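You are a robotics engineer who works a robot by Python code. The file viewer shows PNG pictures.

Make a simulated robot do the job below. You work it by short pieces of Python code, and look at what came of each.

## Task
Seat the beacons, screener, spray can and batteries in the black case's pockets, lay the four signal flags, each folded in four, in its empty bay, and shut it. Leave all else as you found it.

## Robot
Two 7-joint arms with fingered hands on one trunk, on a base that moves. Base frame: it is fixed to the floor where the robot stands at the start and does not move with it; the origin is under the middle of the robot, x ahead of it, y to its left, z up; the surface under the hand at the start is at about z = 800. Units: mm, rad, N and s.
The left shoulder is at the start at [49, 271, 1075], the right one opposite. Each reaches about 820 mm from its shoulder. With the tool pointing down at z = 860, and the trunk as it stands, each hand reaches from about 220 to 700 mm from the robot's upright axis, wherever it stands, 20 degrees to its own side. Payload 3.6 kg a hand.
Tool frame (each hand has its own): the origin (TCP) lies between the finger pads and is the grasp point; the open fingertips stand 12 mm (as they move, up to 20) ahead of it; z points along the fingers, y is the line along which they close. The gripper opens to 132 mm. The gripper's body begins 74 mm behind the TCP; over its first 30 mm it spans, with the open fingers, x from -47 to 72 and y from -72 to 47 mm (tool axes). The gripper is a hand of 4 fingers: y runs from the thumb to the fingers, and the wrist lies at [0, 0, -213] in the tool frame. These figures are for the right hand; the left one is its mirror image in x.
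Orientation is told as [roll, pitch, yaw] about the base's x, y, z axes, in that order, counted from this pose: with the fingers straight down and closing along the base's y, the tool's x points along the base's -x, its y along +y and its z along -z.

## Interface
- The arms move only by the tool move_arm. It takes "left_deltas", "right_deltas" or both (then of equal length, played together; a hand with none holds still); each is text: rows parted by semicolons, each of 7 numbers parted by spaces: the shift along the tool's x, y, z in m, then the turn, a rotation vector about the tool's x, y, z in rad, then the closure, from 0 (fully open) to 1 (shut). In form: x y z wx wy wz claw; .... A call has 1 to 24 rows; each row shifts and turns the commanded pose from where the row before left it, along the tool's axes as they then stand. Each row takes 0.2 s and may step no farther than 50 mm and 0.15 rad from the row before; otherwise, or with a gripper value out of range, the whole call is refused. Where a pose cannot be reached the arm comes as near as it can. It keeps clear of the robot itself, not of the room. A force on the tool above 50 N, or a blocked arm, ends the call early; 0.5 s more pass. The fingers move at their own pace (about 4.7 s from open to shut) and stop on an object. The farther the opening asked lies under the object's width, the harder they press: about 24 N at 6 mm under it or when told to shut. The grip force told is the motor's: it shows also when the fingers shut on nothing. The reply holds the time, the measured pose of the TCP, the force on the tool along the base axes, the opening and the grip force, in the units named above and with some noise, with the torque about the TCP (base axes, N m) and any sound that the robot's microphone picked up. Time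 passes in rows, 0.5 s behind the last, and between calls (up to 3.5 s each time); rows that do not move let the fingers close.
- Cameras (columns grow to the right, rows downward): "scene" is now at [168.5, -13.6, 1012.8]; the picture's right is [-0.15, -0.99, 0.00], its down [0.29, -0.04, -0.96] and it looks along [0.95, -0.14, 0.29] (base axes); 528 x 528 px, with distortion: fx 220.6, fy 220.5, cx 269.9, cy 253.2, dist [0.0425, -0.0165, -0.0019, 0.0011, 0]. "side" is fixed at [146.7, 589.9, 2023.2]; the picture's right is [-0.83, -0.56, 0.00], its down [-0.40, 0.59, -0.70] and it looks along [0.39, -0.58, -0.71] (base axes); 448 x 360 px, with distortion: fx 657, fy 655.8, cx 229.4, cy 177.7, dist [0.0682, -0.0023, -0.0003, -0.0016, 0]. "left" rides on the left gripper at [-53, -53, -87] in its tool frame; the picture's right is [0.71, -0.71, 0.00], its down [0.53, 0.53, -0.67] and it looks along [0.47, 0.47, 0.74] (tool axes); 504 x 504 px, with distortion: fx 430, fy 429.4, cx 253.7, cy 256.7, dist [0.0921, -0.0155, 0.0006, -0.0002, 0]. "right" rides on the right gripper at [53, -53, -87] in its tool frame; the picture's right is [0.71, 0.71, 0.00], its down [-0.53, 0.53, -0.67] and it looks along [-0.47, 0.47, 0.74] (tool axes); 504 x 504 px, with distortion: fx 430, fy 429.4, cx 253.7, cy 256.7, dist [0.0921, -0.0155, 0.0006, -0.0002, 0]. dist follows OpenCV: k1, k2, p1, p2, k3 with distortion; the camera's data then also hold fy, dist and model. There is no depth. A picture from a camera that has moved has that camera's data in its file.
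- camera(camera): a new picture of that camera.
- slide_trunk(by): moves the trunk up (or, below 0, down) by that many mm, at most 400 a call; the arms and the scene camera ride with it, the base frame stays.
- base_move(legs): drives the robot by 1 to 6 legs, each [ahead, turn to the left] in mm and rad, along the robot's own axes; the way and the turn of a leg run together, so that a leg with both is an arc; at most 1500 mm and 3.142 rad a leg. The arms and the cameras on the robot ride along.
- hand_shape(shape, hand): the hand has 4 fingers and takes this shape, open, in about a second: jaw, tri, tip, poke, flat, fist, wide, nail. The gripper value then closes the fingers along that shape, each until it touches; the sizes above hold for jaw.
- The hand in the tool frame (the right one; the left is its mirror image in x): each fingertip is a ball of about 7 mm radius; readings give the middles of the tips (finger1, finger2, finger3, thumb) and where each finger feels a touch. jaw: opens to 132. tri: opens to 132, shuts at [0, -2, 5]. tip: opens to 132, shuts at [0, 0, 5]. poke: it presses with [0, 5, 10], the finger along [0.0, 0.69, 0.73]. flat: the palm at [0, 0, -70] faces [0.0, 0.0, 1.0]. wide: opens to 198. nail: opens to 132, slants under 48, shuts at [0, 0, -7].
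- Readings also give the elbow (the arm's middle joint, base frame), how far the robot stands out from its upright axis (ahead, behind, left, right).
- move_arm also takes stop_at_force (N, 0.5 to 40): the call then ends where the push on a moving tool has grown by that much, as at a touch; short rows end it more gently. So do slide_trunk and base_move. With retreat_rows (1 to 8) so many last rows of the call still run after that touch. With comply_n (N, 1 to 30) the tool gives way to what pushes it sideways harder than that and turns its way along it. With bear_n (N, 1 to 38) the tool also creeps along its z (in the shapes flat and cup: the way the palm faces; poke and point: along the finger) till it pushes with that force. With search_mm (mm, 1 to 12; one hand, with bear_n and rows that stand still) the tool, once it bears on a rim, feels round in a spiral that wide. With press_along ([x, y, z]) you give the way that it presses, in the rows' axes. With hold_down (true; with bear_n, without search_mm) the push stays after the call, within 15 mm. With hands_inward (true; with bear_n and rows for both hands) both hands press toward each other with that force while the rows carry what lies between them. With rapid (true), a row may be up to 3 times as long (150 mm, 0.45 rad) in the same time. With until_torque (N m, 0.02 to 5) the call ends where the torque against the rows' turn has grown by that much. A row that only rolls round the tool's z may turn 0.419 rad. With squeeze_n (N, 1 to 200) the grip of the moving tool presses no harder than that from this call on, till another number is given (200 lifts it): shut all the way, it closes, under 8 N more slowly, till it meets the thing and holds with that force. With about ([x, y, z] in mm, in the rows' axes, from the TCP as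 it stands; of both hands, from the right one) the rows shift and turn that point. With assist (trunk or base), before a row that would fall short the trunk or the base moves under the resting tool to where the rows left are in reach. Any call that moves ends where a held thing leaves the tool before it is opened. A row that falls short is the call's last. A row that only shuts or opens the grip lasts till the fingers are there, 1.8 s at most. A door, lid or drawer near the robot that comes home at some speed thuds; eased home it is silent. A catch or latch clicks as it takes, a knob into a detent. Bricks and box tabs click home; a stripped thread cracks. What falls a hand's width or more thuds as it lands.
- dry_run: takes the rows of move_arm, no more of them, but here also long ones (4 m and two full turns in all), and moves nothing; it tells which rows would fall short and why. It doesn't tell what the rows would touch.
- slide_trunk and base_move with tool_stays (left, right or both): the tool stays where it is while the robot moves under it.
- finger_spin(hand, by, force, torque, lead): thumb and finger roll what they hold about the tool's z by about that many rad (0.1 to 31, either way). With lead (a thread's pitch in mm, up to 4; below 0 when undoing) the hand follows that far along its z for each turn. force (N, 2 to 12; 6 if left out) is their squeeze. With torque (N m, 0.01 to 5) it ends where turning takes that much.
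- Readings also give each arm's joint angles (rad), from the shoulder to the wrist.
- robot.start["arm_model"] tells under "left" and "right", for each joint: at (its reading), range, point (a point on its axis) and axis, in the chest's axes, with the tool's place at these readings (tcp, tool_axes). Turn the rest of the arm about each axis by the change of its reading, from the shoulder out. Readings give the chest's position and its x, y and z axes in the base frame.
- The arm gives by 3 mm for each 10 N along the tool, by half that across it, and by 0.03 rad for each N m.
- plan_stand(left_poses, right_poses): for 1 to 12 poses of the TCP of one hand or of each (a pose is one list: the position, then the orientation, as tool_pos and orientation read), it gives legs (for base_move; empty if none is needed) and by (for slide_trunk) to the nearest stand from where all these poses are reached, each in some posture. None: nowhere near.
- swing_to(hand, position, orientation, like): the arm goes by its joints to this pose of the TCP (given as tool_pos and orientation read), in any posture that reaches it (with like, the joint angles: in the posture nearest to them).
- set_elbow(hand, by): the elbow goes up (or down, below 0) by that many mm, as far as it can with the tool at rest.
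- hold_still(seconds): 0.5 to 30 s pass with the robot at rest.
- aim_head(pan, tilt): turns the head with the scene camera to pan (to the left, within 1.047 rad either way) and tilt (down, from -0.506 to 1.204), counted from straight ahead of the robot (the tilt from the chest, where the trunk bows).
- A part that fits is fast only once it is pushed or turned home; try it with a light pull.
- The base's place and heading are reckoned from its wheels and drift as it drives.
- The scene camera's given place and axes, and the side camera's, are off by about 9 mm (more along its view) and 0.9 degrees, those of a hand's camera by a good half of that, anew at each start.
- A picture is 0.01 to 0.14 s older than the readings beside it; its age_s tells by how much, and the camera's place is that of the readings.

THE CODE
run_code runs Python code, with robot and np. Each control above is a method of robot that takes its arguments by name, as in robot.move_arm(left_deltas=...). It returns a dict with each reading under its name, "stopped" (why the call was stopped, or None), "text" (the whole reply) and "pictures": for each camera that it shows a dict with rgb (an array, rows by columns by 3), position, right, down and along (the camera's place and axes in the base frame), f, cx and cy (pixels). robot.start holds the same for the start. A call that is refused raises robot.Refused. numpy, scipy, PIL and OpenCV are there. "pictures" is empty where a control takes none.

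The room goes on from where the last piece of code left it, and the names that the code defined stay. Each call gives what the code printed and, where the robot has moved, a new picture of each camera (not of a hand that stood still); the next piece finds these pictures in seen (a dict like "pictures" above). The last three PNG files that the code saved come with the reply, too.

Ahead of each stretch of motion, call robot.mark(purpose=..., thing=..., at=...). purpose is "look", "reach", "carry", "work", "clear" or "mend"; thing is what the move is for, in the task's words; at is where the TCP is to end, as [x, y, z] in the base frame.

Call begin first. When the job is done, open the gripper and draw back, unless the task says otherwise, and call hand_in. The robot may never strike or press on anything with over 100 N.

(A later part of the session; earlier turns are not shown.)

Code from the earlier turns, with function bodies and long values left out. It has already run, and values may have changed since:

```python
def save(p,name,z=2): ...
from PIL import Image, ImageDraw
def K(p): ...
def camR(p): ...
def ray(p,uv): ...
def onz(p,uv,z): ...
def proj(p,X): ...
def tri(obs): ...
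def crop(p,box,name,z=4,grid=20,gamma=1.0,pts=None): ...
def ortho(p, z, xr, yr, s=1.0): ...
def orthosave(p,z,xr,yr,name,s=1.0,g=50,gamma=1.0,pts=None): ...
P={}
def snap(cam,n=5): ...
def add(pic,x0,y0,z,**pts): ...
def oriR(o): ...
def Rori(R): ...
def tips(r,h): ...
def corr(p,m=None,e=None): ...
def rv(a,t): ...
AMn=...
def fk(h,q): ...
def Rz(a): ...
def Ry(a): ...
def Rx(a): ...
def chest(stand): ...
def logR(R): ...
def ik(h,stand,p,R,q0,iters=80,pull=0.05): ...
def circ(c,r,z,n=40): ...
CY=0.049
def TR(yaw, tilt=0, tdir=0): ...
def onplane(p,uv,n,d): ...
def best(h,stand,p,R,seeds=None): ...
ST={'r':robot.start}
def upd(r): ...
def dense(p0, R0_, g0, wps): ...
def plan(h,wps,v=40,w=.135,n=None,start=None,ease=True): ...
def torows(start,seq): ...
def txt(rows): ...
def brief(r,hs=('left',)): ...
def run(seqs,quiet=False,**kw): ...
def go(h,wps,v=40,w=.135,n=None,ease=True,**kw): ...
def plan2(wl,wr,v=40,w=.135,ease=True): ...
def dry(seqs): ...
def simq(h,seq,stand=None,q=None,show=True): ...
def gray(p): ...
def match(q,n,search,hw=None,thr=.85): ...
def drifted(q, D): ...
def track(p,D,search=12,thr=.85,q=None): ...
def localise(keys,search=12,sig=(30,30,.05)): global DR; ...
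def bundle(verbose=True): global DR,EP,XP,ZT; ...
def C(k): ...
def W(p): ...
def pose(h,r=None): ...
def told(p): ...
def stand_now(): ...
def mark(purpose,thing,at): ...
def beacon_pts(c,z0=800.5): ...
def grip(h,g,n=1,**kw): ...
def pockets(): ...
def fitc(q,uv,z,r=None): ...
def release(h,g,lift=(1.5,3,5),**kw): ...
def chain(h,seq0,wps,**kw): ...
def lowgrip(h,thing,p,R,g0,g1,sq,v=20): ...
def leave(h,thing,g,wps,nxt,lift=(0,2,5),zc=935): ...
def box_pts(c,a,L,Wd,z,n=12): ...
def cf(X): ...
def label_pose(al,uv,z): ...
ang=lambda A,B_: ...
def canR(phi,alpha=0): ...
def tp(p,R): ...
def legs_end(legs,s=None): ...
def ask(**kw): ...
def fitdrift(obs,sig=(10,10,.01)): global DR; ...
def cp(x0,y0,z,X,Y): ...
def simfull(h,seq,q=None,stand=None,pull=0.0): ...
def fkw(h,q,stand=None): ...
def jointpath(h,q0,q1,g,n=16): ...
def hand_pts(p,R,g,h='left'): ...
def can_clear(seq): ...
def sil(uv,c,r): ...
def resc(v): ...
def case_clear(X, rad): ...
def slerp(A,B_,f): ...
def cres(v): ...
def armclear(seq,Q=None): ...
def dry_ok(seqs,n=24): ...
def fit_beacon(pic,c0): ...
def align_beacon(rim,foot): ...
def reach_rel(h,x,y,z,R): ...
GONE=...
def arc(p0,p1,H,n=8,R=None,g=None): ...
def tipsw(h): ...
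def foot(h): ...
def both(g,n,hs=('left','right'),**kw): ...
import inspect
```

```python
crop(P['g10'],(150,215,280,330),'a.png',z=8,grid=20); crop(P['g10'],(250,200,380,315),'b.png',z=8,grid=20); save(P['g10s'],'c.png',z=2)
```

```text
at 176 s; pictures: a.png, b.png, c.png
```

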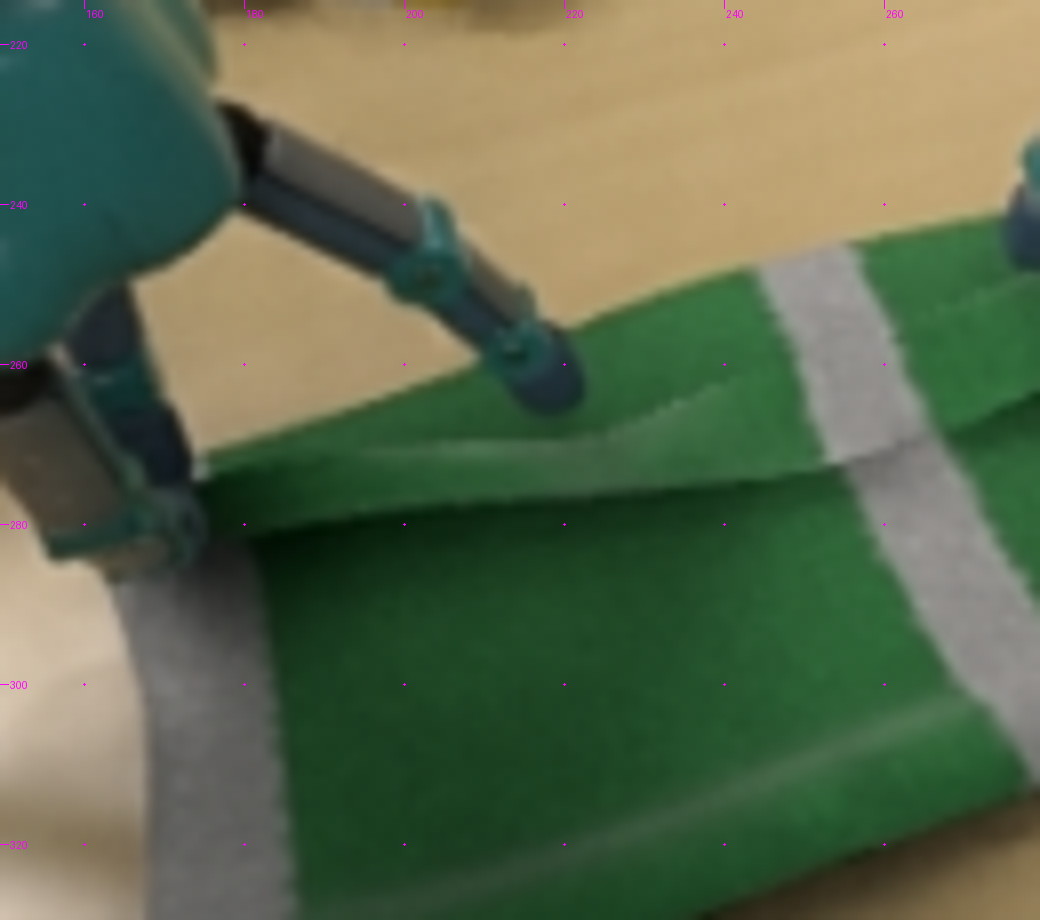

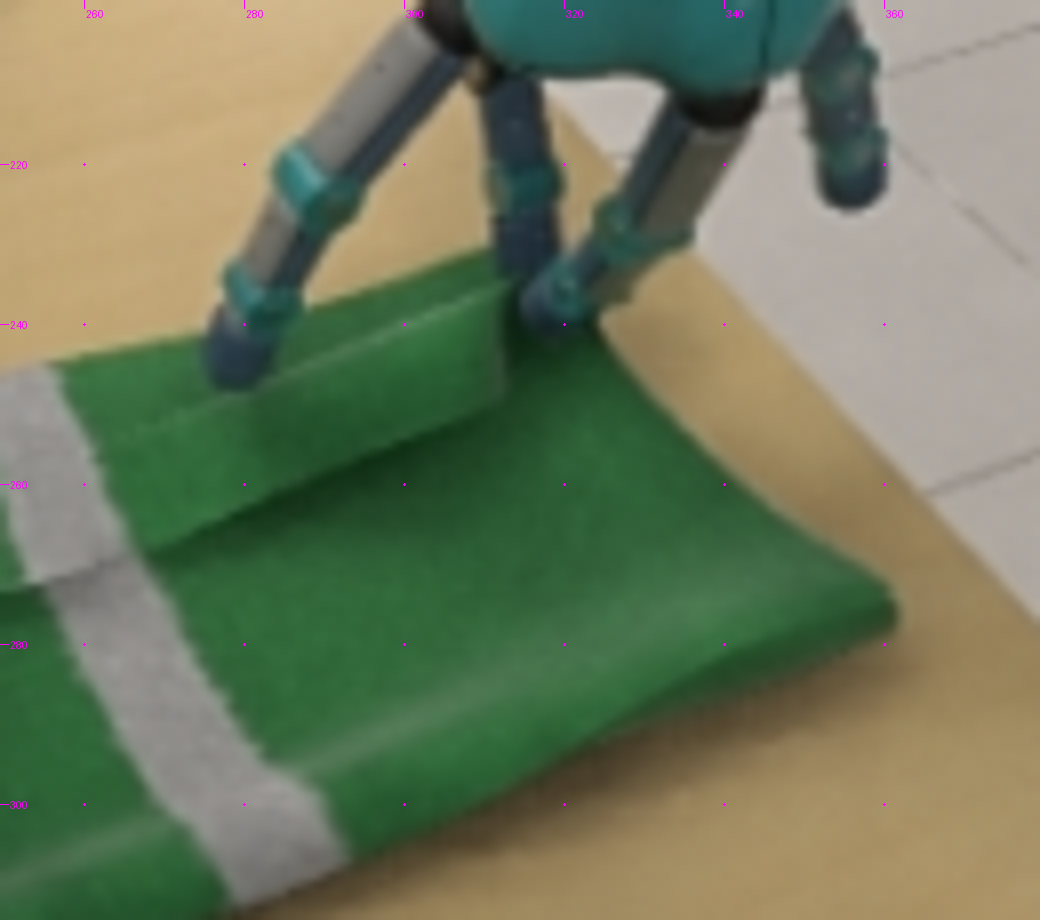

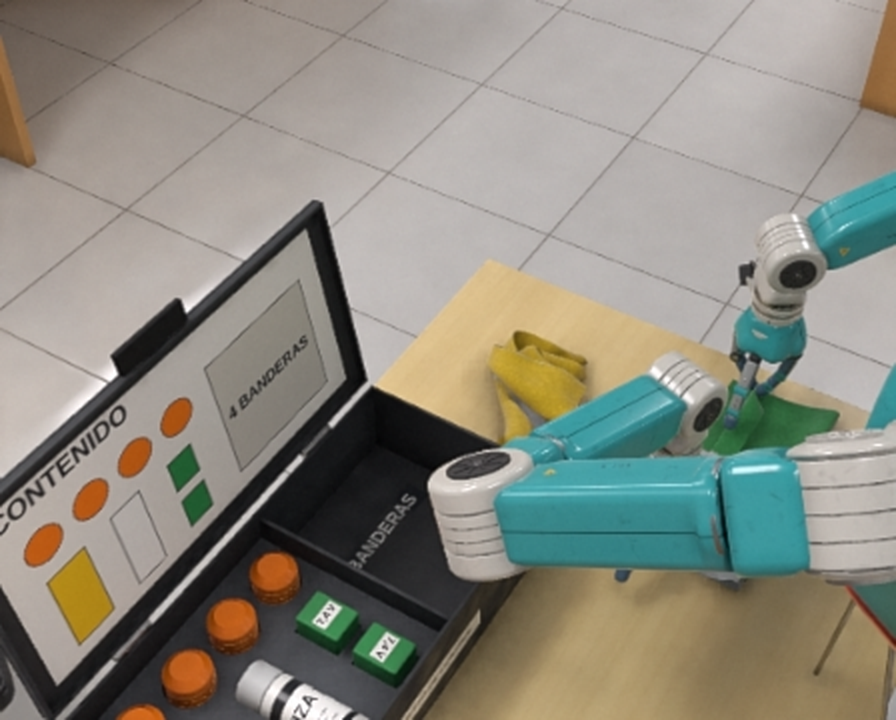

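```python
pl,Rl=pose('left');pr,Rr=pose('right')
mark('clear','green signal flag',pl+[10,0,0])
g=1-44/132
sl=[(pl+[1*i,0,-1*i],Rl,g) for i in range(1,7)]
sr=[(pr+[1*i,0,-1*i],Rr,g) for i in range(1,7)]
r=run({'left':sl,'right':sr})
P['g11']=snap('scene');crop(P['g11'],(130,190,390,380),'a.png',z=4,grid=20)
```

```text
left pos [453.8, -292.6, 825.2] ori [-0.002, -0.002, 1.546] F [0.0, -0.3, -0.3] w 43.8 gf 0.0 q [0.789, 0.84, -1.292, 1.97, 0.976, -1.377, -1.328]
right pos [449.4, -554.2, 826.3] ori [-0.002, 0.004, 1.546] F [-0.3, 0.2, -0.1] w 45.5 gf 0.1 q [1.368, 0.192, -1.754, 1.059, -1.56, 1.054, 0.644]
   left joints allow a turn about the tool's z of : [2.443, -5.585]
   right joints allow a turn about the tool's z of : [2.269, -3.491]
   stops so far : 1
at 178 s; pictures: scene, right, left, side, a.png
```

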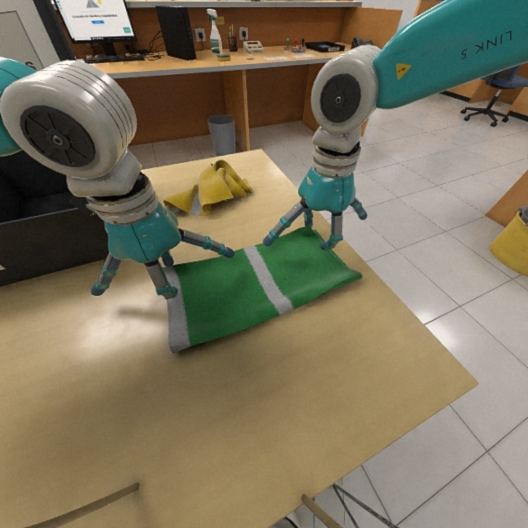

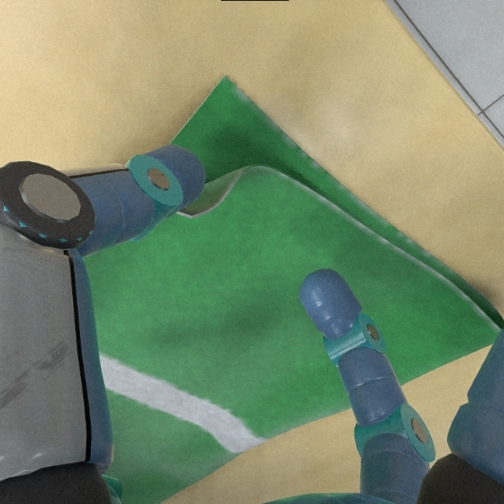

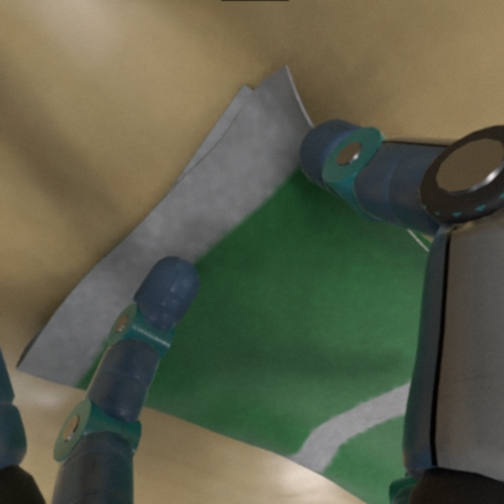

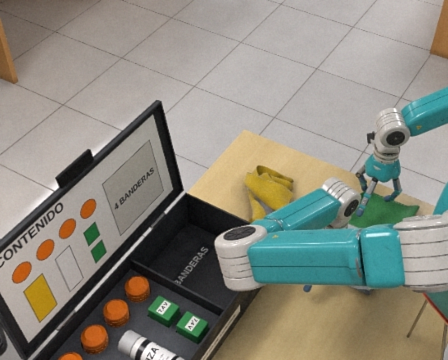

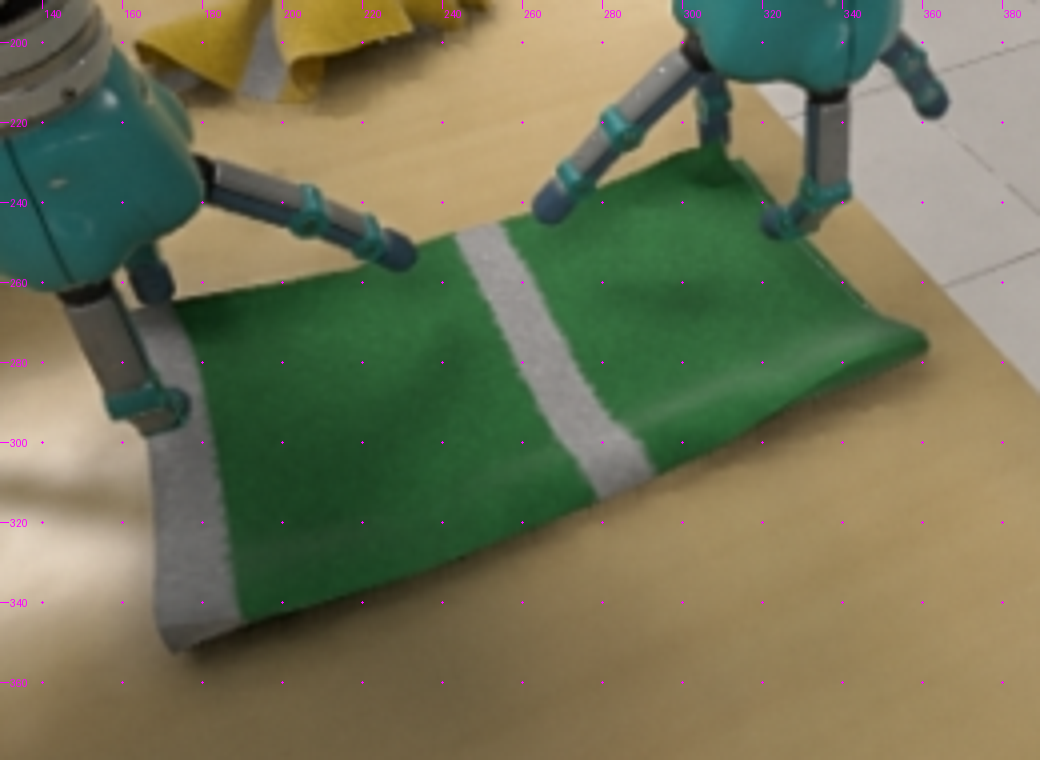

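```python
orthosave(W('g11'),806,(290,560),(-640,-220),'a.png',s=2.4,g=50)
pl,Rl=pose('left');pr,Rr=pose('right')
g60=1-62/132
for yaw in (0.0,np.pi):
    R=TR(yaw)
    wl=[(pl+[0,0,35],None,None,20),(np.array([410,-418,870.]),R,g60,0)]
    s=plan('left',wl,v=30,w=.14)
    s=chain('left',s,[(np.array([410,-418,815.]),R,g60,0),(np.array([410,-418,1000.]),R,1,50),(np.array([520,-330,1060.]),R,1,50),(np.array([680,-200,1050.]),R,1,30),(np.array([680,-200,930.]),R,1,30),(np.array([680,-85,830.]),R,1,0)])
    Q,E,PT=simfull('left',s)
    print(yaw,len(s),E.max().round(1),'\n',Q[::5].round(2))
print(AMn['left']['rng'])
```

```text
0.0 37 253.3 
 [[ 0.79  0.84 -1.29  1.97  0.98 -1.38 -1.33]
 [ 0.95  0.77 -1.34  2.    1.06 -1.43 -1.69]
 [ 1.09  0.6  -1.43  1.88  1.13 -1.39 -2.26]
 [ 1.14  0.48 -1.5   1.74  1.14 -1.33 -2.66]
 [ 1.32  0.59 -1.33  1.95  1.38 -1.51 -2.6 ]
 [ 1.32  1.06 -1.17  1.96  1.59 -1.56 -2.99]
 [ 1.14  1.24 -1.12  1.6   1.56 -1.48 -2.99]
 [ 1.02  1.25 -1.51  1.48  1.56 -1.   -2.99]]
3.141592653589793 37 0.0 
 [[ 0.79  0.84 -1.29  1.97  0.98 -1.38 -1.33]
 [ 0.81  0.73 -1.18  1.99  1.   -1.55 -0.8 ]
 [ 0.79  0.5  -1.08  1.87  0.92 -1.69 -0.14]
 [ 0.75  0.35 -1.05  1.74  0.81 -1.71  0.22]
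 [ 0.91  0.37 -0.87  1.93  1.04 -2.    0.36]
 [ 0.96  0.82 -0.65  1.94  1.34 -1.98  0.06]
 [ 0.84  1.04 -0.58  1.59  1.28 -1.8  -0.51]
 [ 0.52  1.05 -0.63  1.46  1.16 -1.43 -0.72]]
[[-1.152  2.967]
 [-0.401  2.566]
 [-2.566  2.566]
 [ 0.035  2.513]
 [-2.862  2.862]
 [-2.007  2.007]
 [-3.002  3.002]]
at 178 s; pictures: a.png
```

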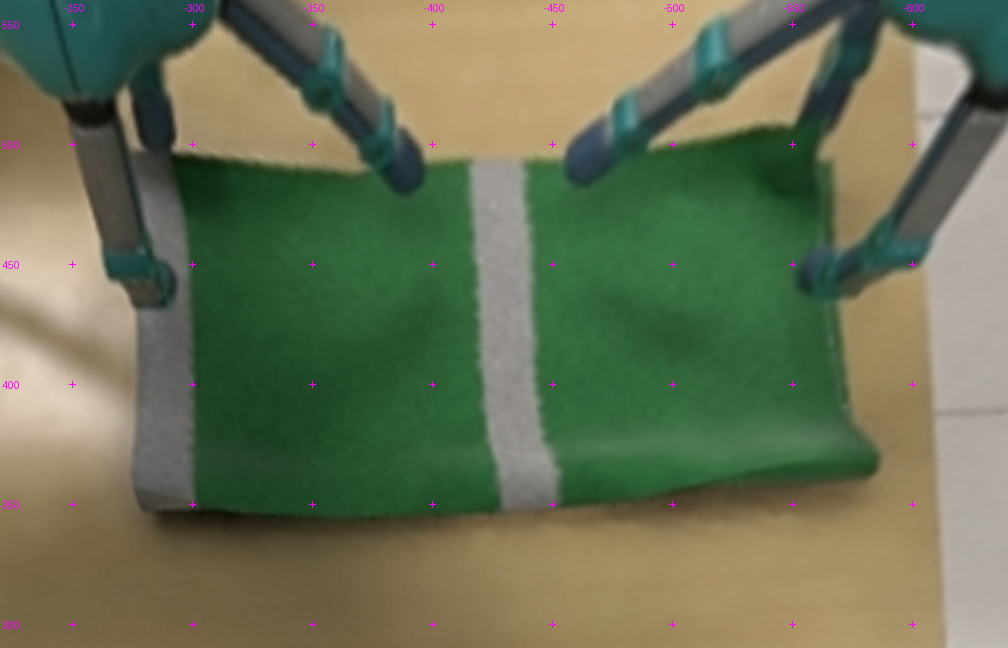

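```python
pl,Rl=pose('left');pr,Rr=pose('right')
g60=1-62/132
RP=TR(np.pi+0.03)
wl=[(pl+[4,0,40],None,None,25),(np.array([416,-420,858.]),RP,g60,0)]
wr=[(pr+[6,-5,45],None,None,25),(np.array([370,-690,930.]),None,None,0)]
S=plan2(wl,wr,v=30,w=.14)
print(len(S['left']),dry_ok(S))
print([round(float(np.linalg.norm((a[0]-b[0])[:2]))) for a,b in zip(S['left'],S['right'])])
mark('reach','green signal flag',[416,-420,858])
r=run(S)
P['g12']=snap('scene');P['g12l']=snap('left');orthosave(W('g12'),808,(290,560),(-640,-220),'a.png',s=2.4,g=50)
```

```text
14 every row is in reach
[263, 259, 254, 254, 256, 258, 260, 262, 264, 266, 269, 271, 273, 274]
left pos [406.4, -423.7, 858.4] ori [-0.004, -0.003, -3.131] F [0.0, -0.4, -0.5] w 59.8 gf 0.0 q [0.768, 0.358, -1.033, 1.731, 0.846, -1.73, 0.255]
right pos [353.1, -693.4, 929.5] ori [-0.003, 0.003, 1.548] F [0.2, 0.1, 0.0] w 45.5 gf 0.1 q [1.504, 0.82, -1.766, 1.693, -1.546, 1.072, 0.635]
   left joints allow a turn about the tool's z of : [3.491, -3.142]
   right joints allow a turn about the tool's z of : [2.443, -3.491]
   stops so far : 1
at 181 s; pictures: scene, right, left, side, a.png
```

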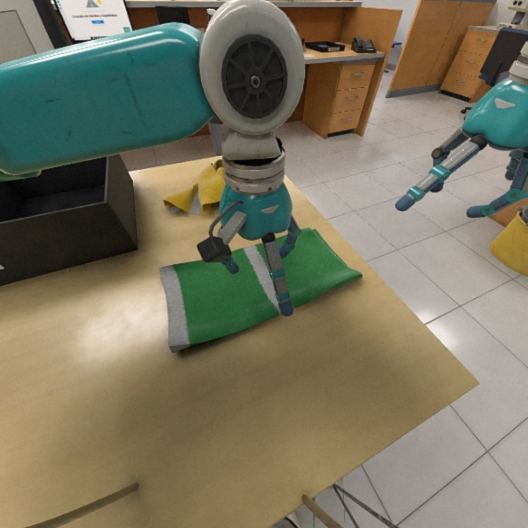

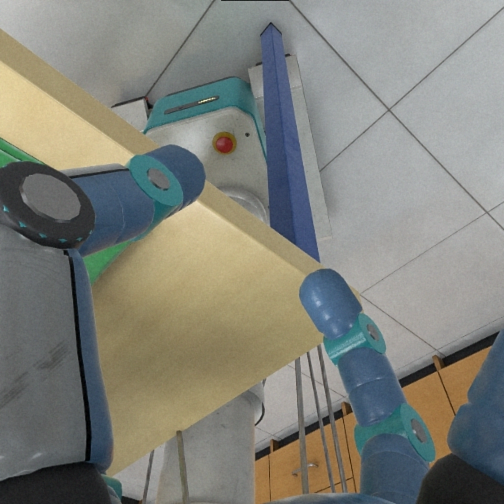

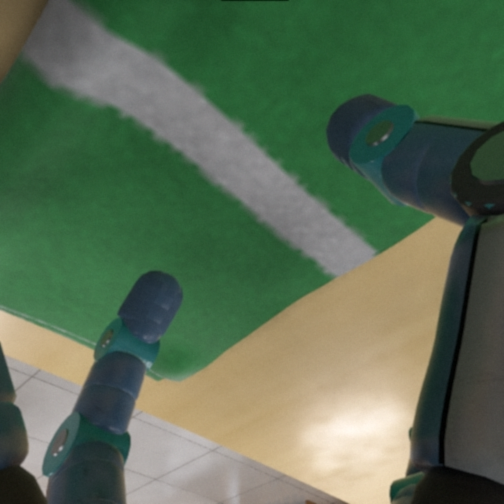

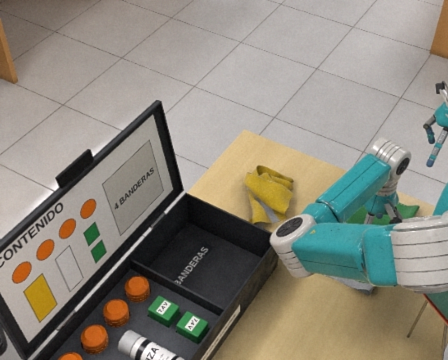

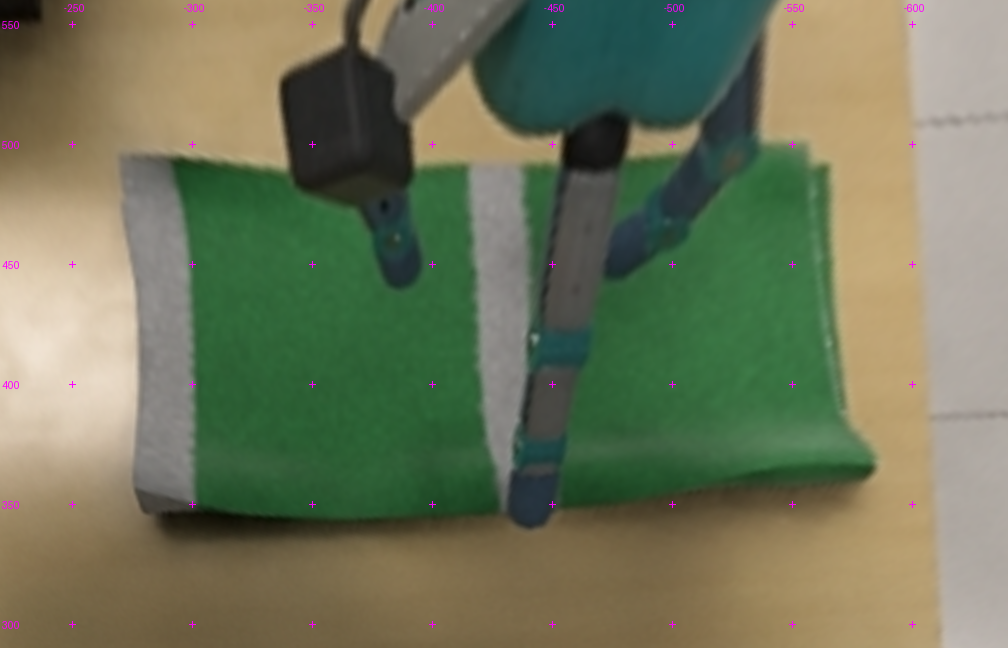

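```python
mark('reach','green signal flag',[415,-420,814])
r=go('left',[(np.array([415,-420,820.]),RP,g60,0)],v=16)
r=both(g60,4,hs=('left',),bear_n=7)
mark('work','green signal flag',[415,-420,814])
r=both(1.0,3,hs=('left',),bear_n=7)
P['g13']=snap('scene');P['g13l']=snap('left');crop(P['g13'],(130,190,390,380),'a.png',z=4,grid=20)
```

```text
left pos [405.1, -423.9, 820.0] ori [0.007, -0.002, 3.14] F [0.1, -0.3, -0.1] w 59.8 gf 0.0 q [0.726, 0.344, -1.08, 1.656, 0.791, -1.63, 0.209]
   left joints allow a turn about the tool's z of : [3.491, -2.793]
   stops so far : 1
left pos [404.8, -424.6, 812.0] ori [0.005, 0.0, 3.14] F [1.1, 0.4, 7.2] w 60.5 gf 0.1 q [0.721, 0.337, -1.089, 1.632, 0.78, -1.613, 0.201]
   left_mean force : [0.1, -0.41, 0.93]
   right_mean force : [0.14, 0.01, -0.05]
   left joints allow a turn about the tool's z of : [3.491, -2.967]
   stops so far : 1
[[[-92.3, 0.0, -6.5], [-0.3, 37.0, 5.2], [96.4, 0.2, -9.9], [0.3, -36.6, 5.1]]]
left pos [404.5, -424.2, 811.7] ori [0.008, 0.0, 3.14] F [-0.1, 1.1, 5.7] w 3.8 gf 23.7 q [0.719, 0.339, -1.089, 1.635, 0.778, -1.611, 0.201]
   left_mean force : [-0.18, 0.87, 6.0]
   right_mean force : [0.16, 0.04, -0.06]
   left joints allow a turn about the tool's z of : [3.491, -2.967]
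   stops so far : 1
[[[-80.4, 0.1, 2.0], [0.3, 2.5, 4.8], [82.2, -0.5, 0.3], [0.1, -10.8, 3.8]]]
at 188 s; pictures: scene, left, side, a.png
```

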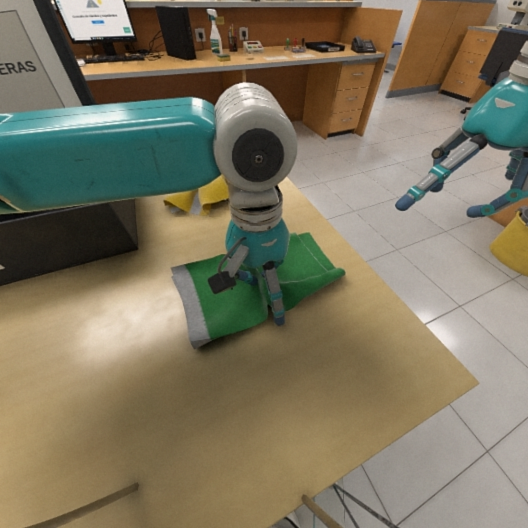

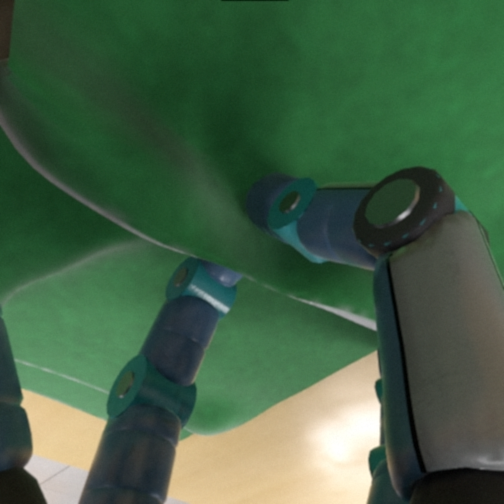

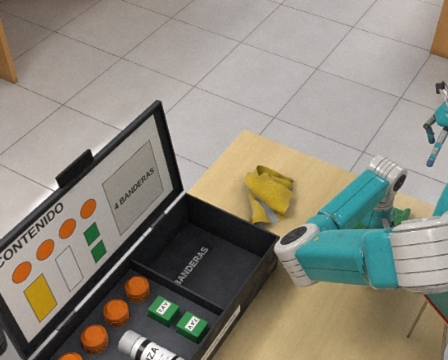

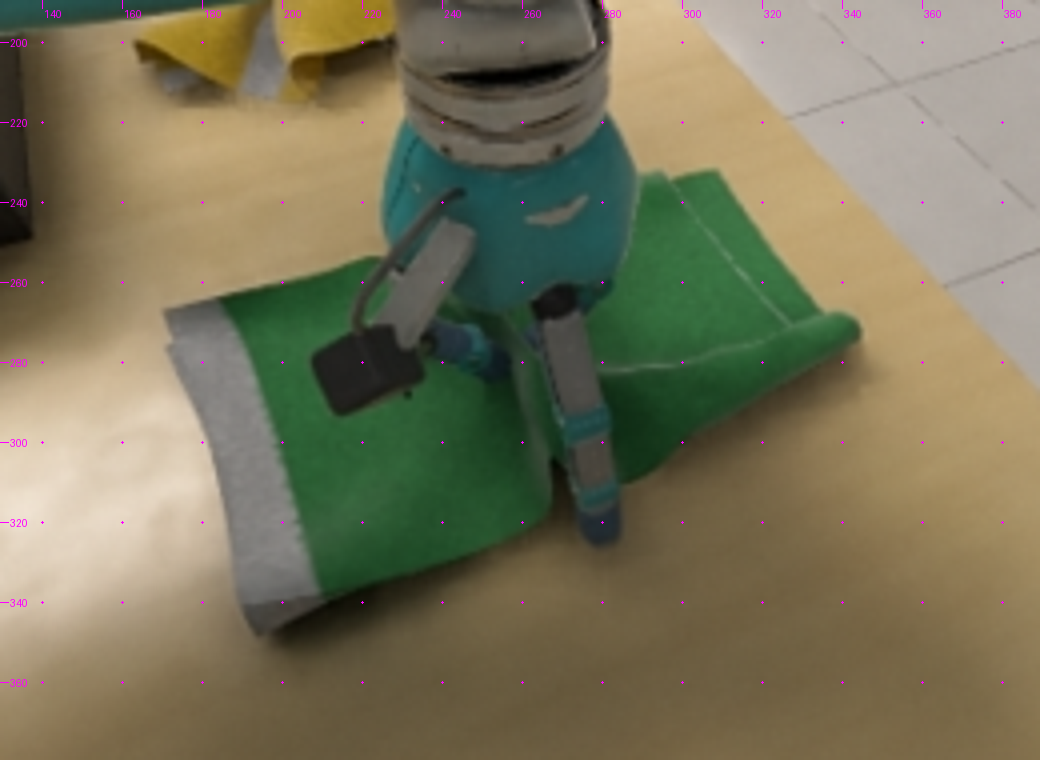

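```python
orthosave(W('g13'),806,(290,560),(-640,-220),'a.png',s=2.4,g=50); save(P['g13l'],'b.png')
print(ST['r']['text'])
```

```text
clock: 186.8
left_tool_pos: [404.5, -424.2, 811.7]
left_orientation: [0.008, 0.0, 3.14]
left_wrist_force: [-0.1, 1.1, 5.7]
left_mean force: [-0.18, 0.87, 6.0]
left_wrist_torque: [0.07, -0.02, 0.0]
left_grip_width: 3.8
left_grasp_force: 23.7
left_shape: tip
left_fingertips: [[-80.4, 0.1, 2.0], [0.3, 2.5, 4.8], [82.2, -0.5, 0.3], [0.1, -10.8, 3.8]]
left_joint angles: [0.719, 0.339, -1.089, 1.635, 0.778, -1.611, 0.201]
left_elbow: [442.0, -135.0, 1032.9]
right_tool_pos: [353.2, -693.3, 929.9]
right_orientation: [-0.003, 0.005, 1.548]
right_wrist_force: [0.2, -0.1, 0.1]
right_mean force: [0.16, 0.04, -0.06]
right_wrist_torque: [0.0, 0.03, 0.0]
right_grip_width: 45.5
right_grasp_force: 0.0
right_shape: tip
right_fingertips: [[95.7, -0.4, -10.7], [0.1, 28.6, 5.2], [-96.3, 0.3, -10.9], [-1.1, -29.0, 5.3]]
right_joint angles: [1.504, 0.819, -1.766, 1.691, -1.545, 1.072, 0.635]
right_elbow: [127.0, -812.9, 1281.0]
left joints allow a turn about the tool's z of: [3.491, -2.967]
trunk travel left (down, up): [-528.0, 148.0]
robot x, y, heading: [56.8, -295.7, -0.536]
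stands out: [560.0, 260.0, 400.0, 480.0]
chest position: [58.3, -296.2, 1249.2]
chest axes: [[0.8591, -0.5118, -0.0069], [0.5118, 0.8591, 0.0], [0.006, -0.0035, 1.0]]
head pan, tilt: [0.15, 0.85]
stops so far: 1
at 188 s; pictures: a.png, b.png
```

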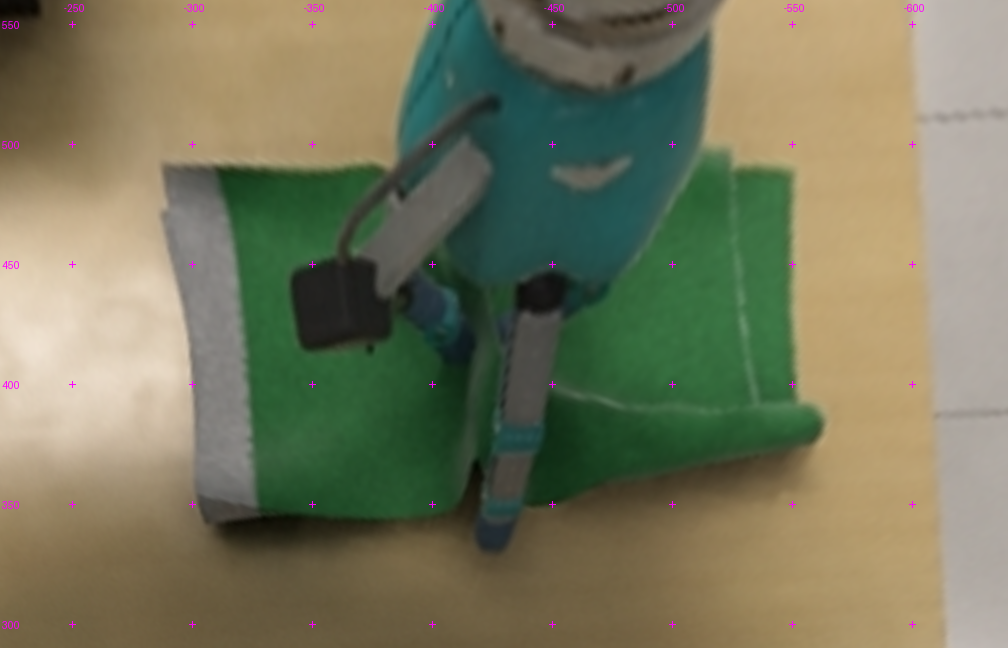

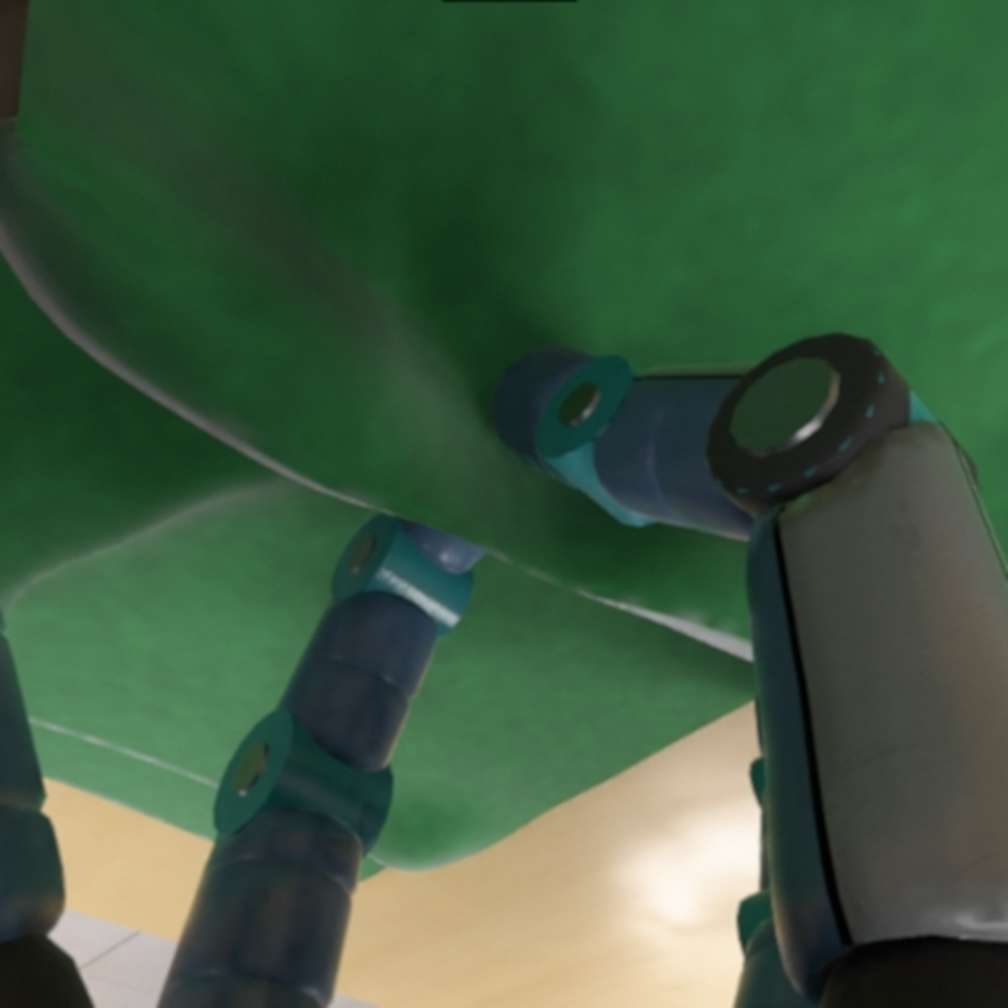

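```python
pl,Rl=pose('left')
mark('work','green signal flag',pl+[0,0,70])
r=go('left',[(pl+[0,0,70],None,1.0,0)],v=14)
P['g14']=snap('scene');P['g14l']=snap('left');crop(P['g14'],(130,170,390,380),'a.png',z=4,grid=20)
```

```text
left pos [405.5, -425.0, 879.1] ori [0.008, -0.002, 3.142] F [-0.2, -0.4, -0.6] w 3.8 gf 23.9 q [0.787, 0.365, -1.009, 1.78, 0.869, -1.772, 0.267]
   left joints allow a turn about the tool's z of : [3.491, -2.967]
   stops so far : 1
at 190 s; pictures: scene, left, side, a.png
```

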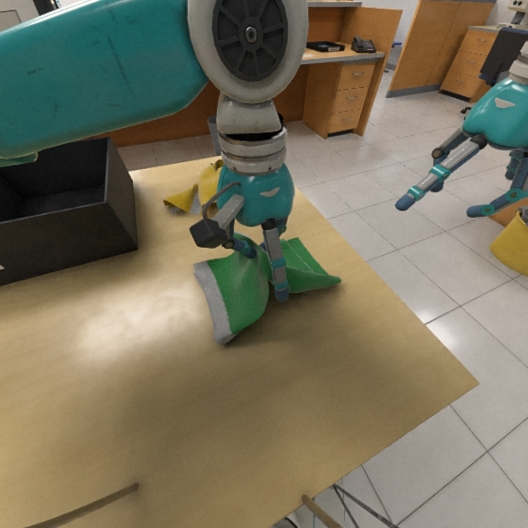

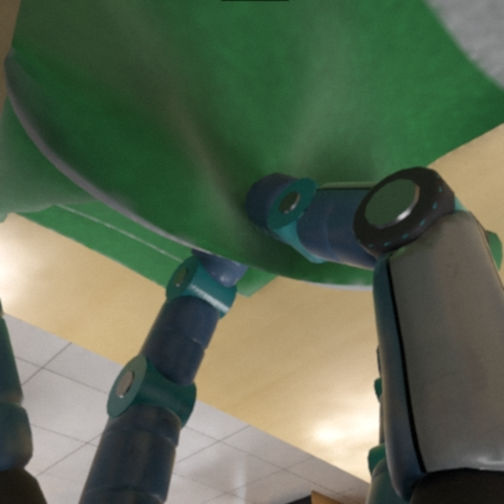

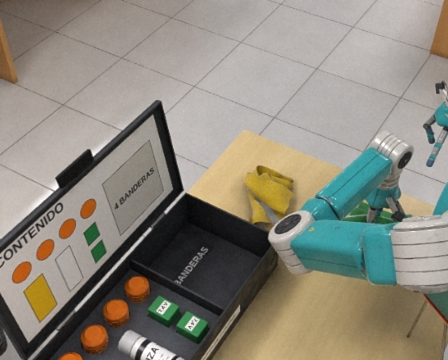

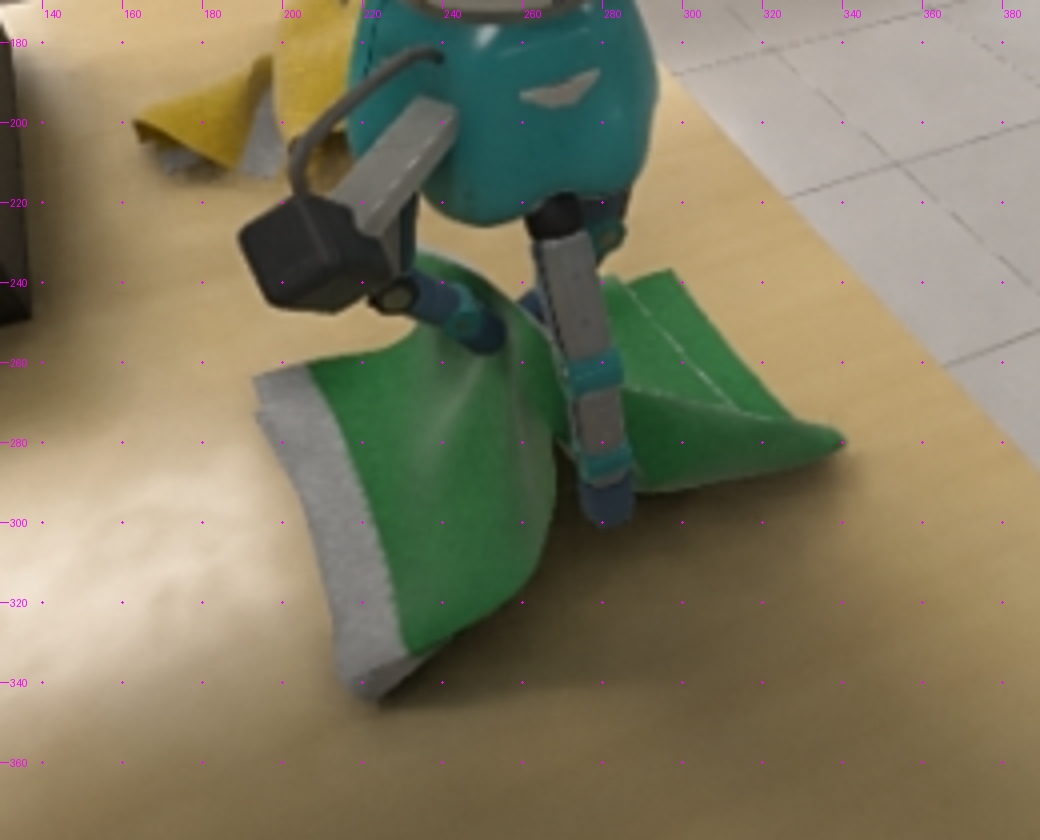

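```python
pl,Rl=pose('left')
wl=[(np.array([420,-418,965.]),None,1.0,40),(np.array([480,-340,1030.]),TR(np.pi+0.03,0.12,-0.7),1.0,0)]
s=plan('left',wl,v=18)
print(dry_ok({'left':s}));Q,E,PT=simfull('left',s);print(Q[-1].round(2),E.max())
mark('carry','green signal flag',wl[-1][0])
r=run({'left':s})
P['g15']=snap('scene');P['g15l']=snap('left');crop(P['g15'],(80,100,340,360),'a.png',z=4,grid=20)
```

```text
every row is in reach
[ 0.88  0.68 -0.69  2.16  1.15 -2.    0.3 ] 0.029642064720381493
left pos [471.3, -345.8, 1030.4] ori [0.073, 0.091, -3.135] F [-0.2, -0.5, -0.7] w 3.8 gf 24.2 q [1.101, 0.862, -0.983, 2.159, 1.316, -1.716, 0.401]
   left joints allow a turn about the tool's z of : [3.491, -2.618]
   stops so far : 1
at 194 s; pictures: scene, left, side, a.png
```

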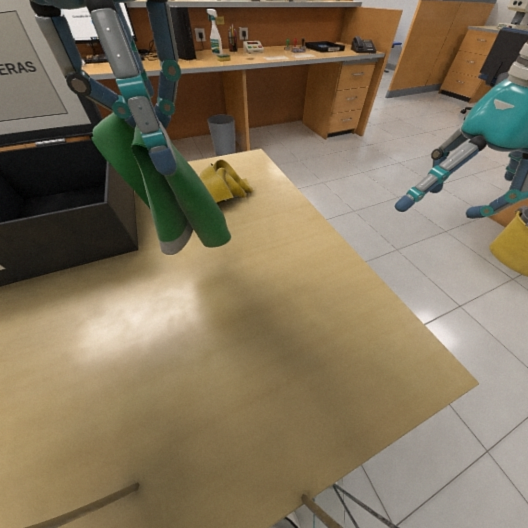

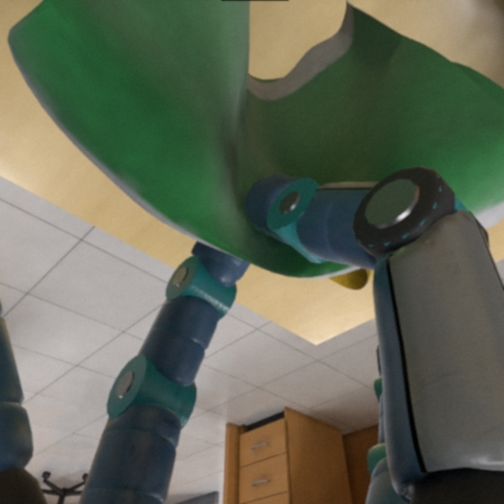

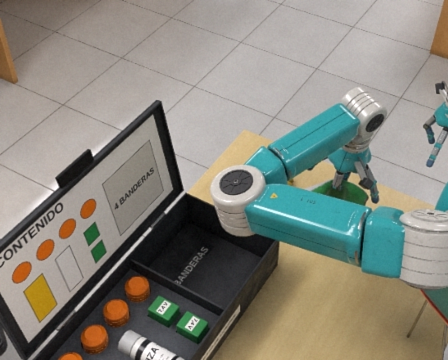

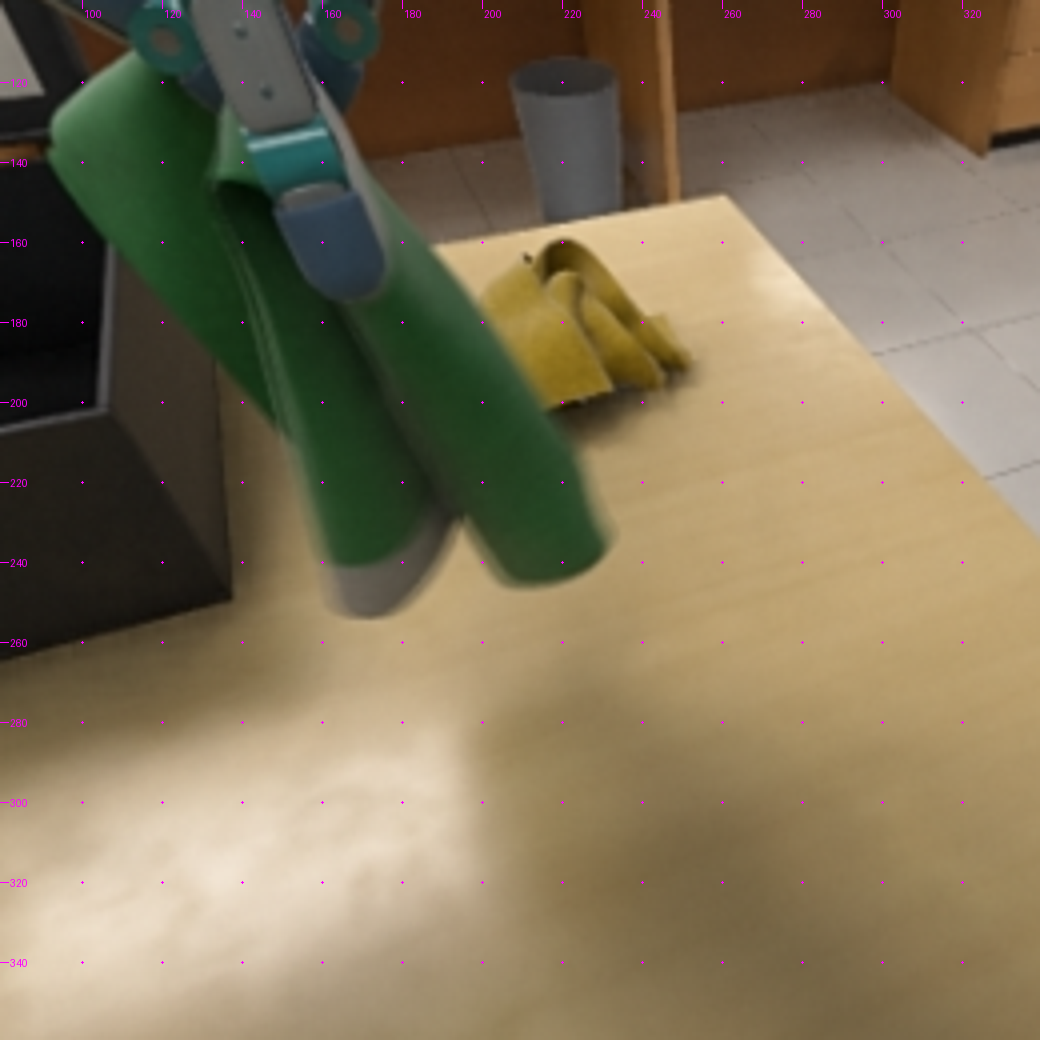

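```python
YB=np.pi+CY
def lay_path(dz=0,xc=683):
    return [(np.array([xc,-92,940.+dz]),TR(YB,0.15,np.pi/2),1.0,0)],[(np.array([xc+1,-112,915.+dz]),TR(YB,0.22,np.pi/2),1.0,15),(np.array([xc+2,-134,884.+dz]),TR(YB,0.25,np.pi/2),1.0,15),(np.array([xc+3,-146,848.+dz]),TR(YB,0.25,np.pi/2),1.0,0)]
a,b=lay_path()
wl=[(np.array([560,-240,1068.]),TR(YB,0.15,0),1.0,60),(np.array([680,-112,1062.]),TR(YB,0.08,0.5),1.0,45)]+a
s=plan('left',wl,v=24)
s2=chain('left',s,b)
print(len(s),dry_ok({'left':s2}));Q,E,PT=simfull('left',s2);print(Q[::4].round(2),E.max())
```

```text
19 every row is in reach
[[ 1.1   0.86 -0.98  2.16  1.32 -1.72  0.4 ]
 [ 1.07  1.09 -0.9   2.18  1.39 -1.72  0.24]
 [ 1.    1.31 -0.84  2.08  1.45 -1.66 -0.05]
 [ 0.93  1.43 -0.82  1.85  1.51 -1.59 -0.38]
 [ 0.84  1.36 -0.9   1.67  1.42 -1.53 -0.53]
 [ 0.84  1.17 -1.02  1.51  1.27 -1.53 -0.5 ]] 6.302034738036501e-05
at 194 s; pictures: scene, side
```

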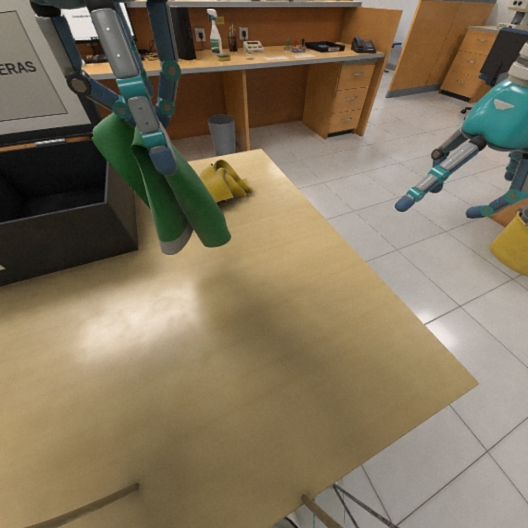

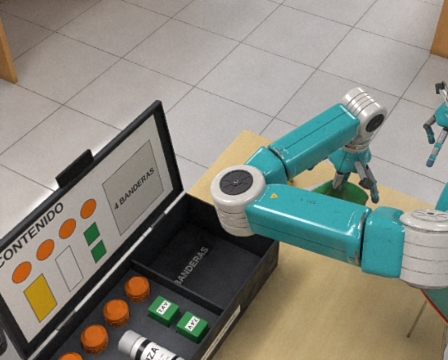

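```python
mark('carry','green signal flag',a[0][0])
r=run({'left':s})
P['g16']=snap('scene');P['g16l']=snap('left');P['g16s']=snap('side');crop(P['g16s'],(110,150,310,330),'a.png',z=5,grid=20,gamma=.7)
```

```text
left pos [680.7, -102.1, 938.6] ori [-0.148, 0.009, -3.119] F [-0.1, -0.4, -0.3] w 3.8 gf 23.2 q [0.78, 1.278, -0.93, 1.581, 1.342, -1.504, -0.557]
   left joints allow a turn about the tool's z of : [2.443, -3.84]
   stops so far : 1
at 198 s; pictures: scene, left, side, a.png
```

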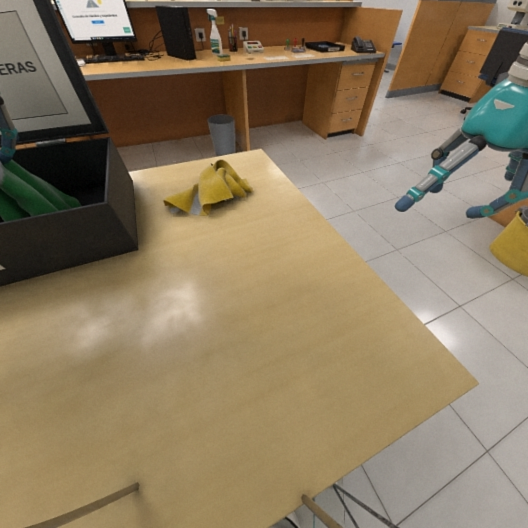

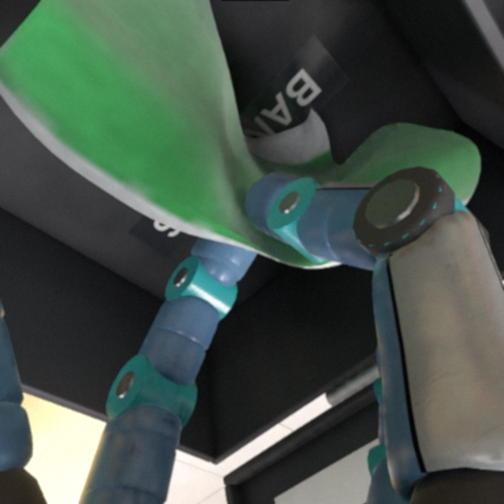

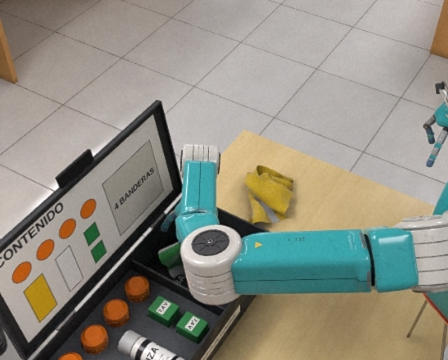

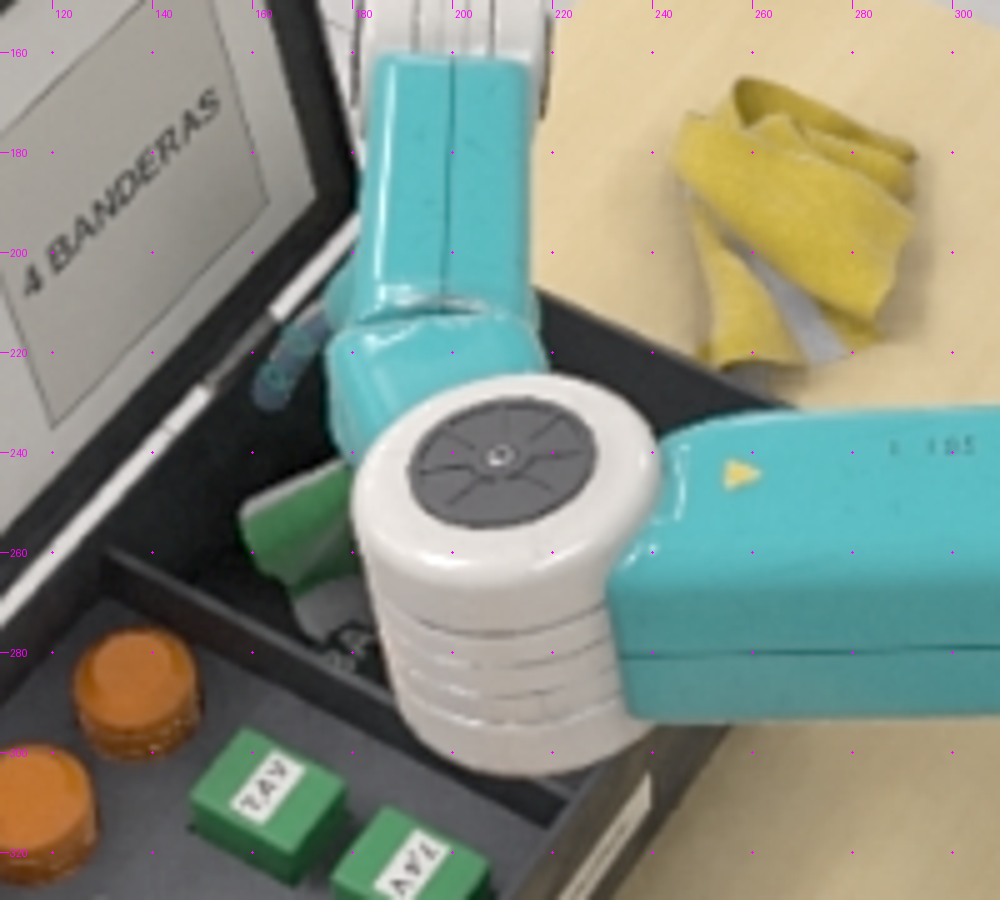

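```python
crop(P['g16'],(0,110,140,250),'a.png',z=7,grid=20,gamma=.6); crop(P['g16l'],(0,0,504,504),'b.png',z=2,grid=50,gamma=.7)
c=W('g16l')
for uv in [(320,115),(250,140),(330,150),(475,160),(400,125),(0,60)]:
    print(uv,[onz(c,uv,z).round(0) for z in (806,850,900)])
```

```text
(320, 115) [array([730., -60., 806.]), array([711., -59., 850.]), array([689., -58., 900.])]
(250, 140) [array([713., -97., 806.]), array([697., -89., 850.]), array([679., -79., 900.])]
(330, 150) [array([750., -68., 806.]), array([727., -65., 850.]), array([701., -62., 900.])]
(475, 160) [array([820., -10., 806.]), array([783., -19., 850.]), array([742., -28., 900.])]
(400, 125) [array([767., -31., 806.]), array([741., -36., 850.]), array([711., -41., 900.])]
(0, 60) [array([ 606., -153.,  806.]), array([ 610., -134.,  850.]), array([ 615., -113.,  900.])]
at 198 s; pictures: a.png, b.png
```

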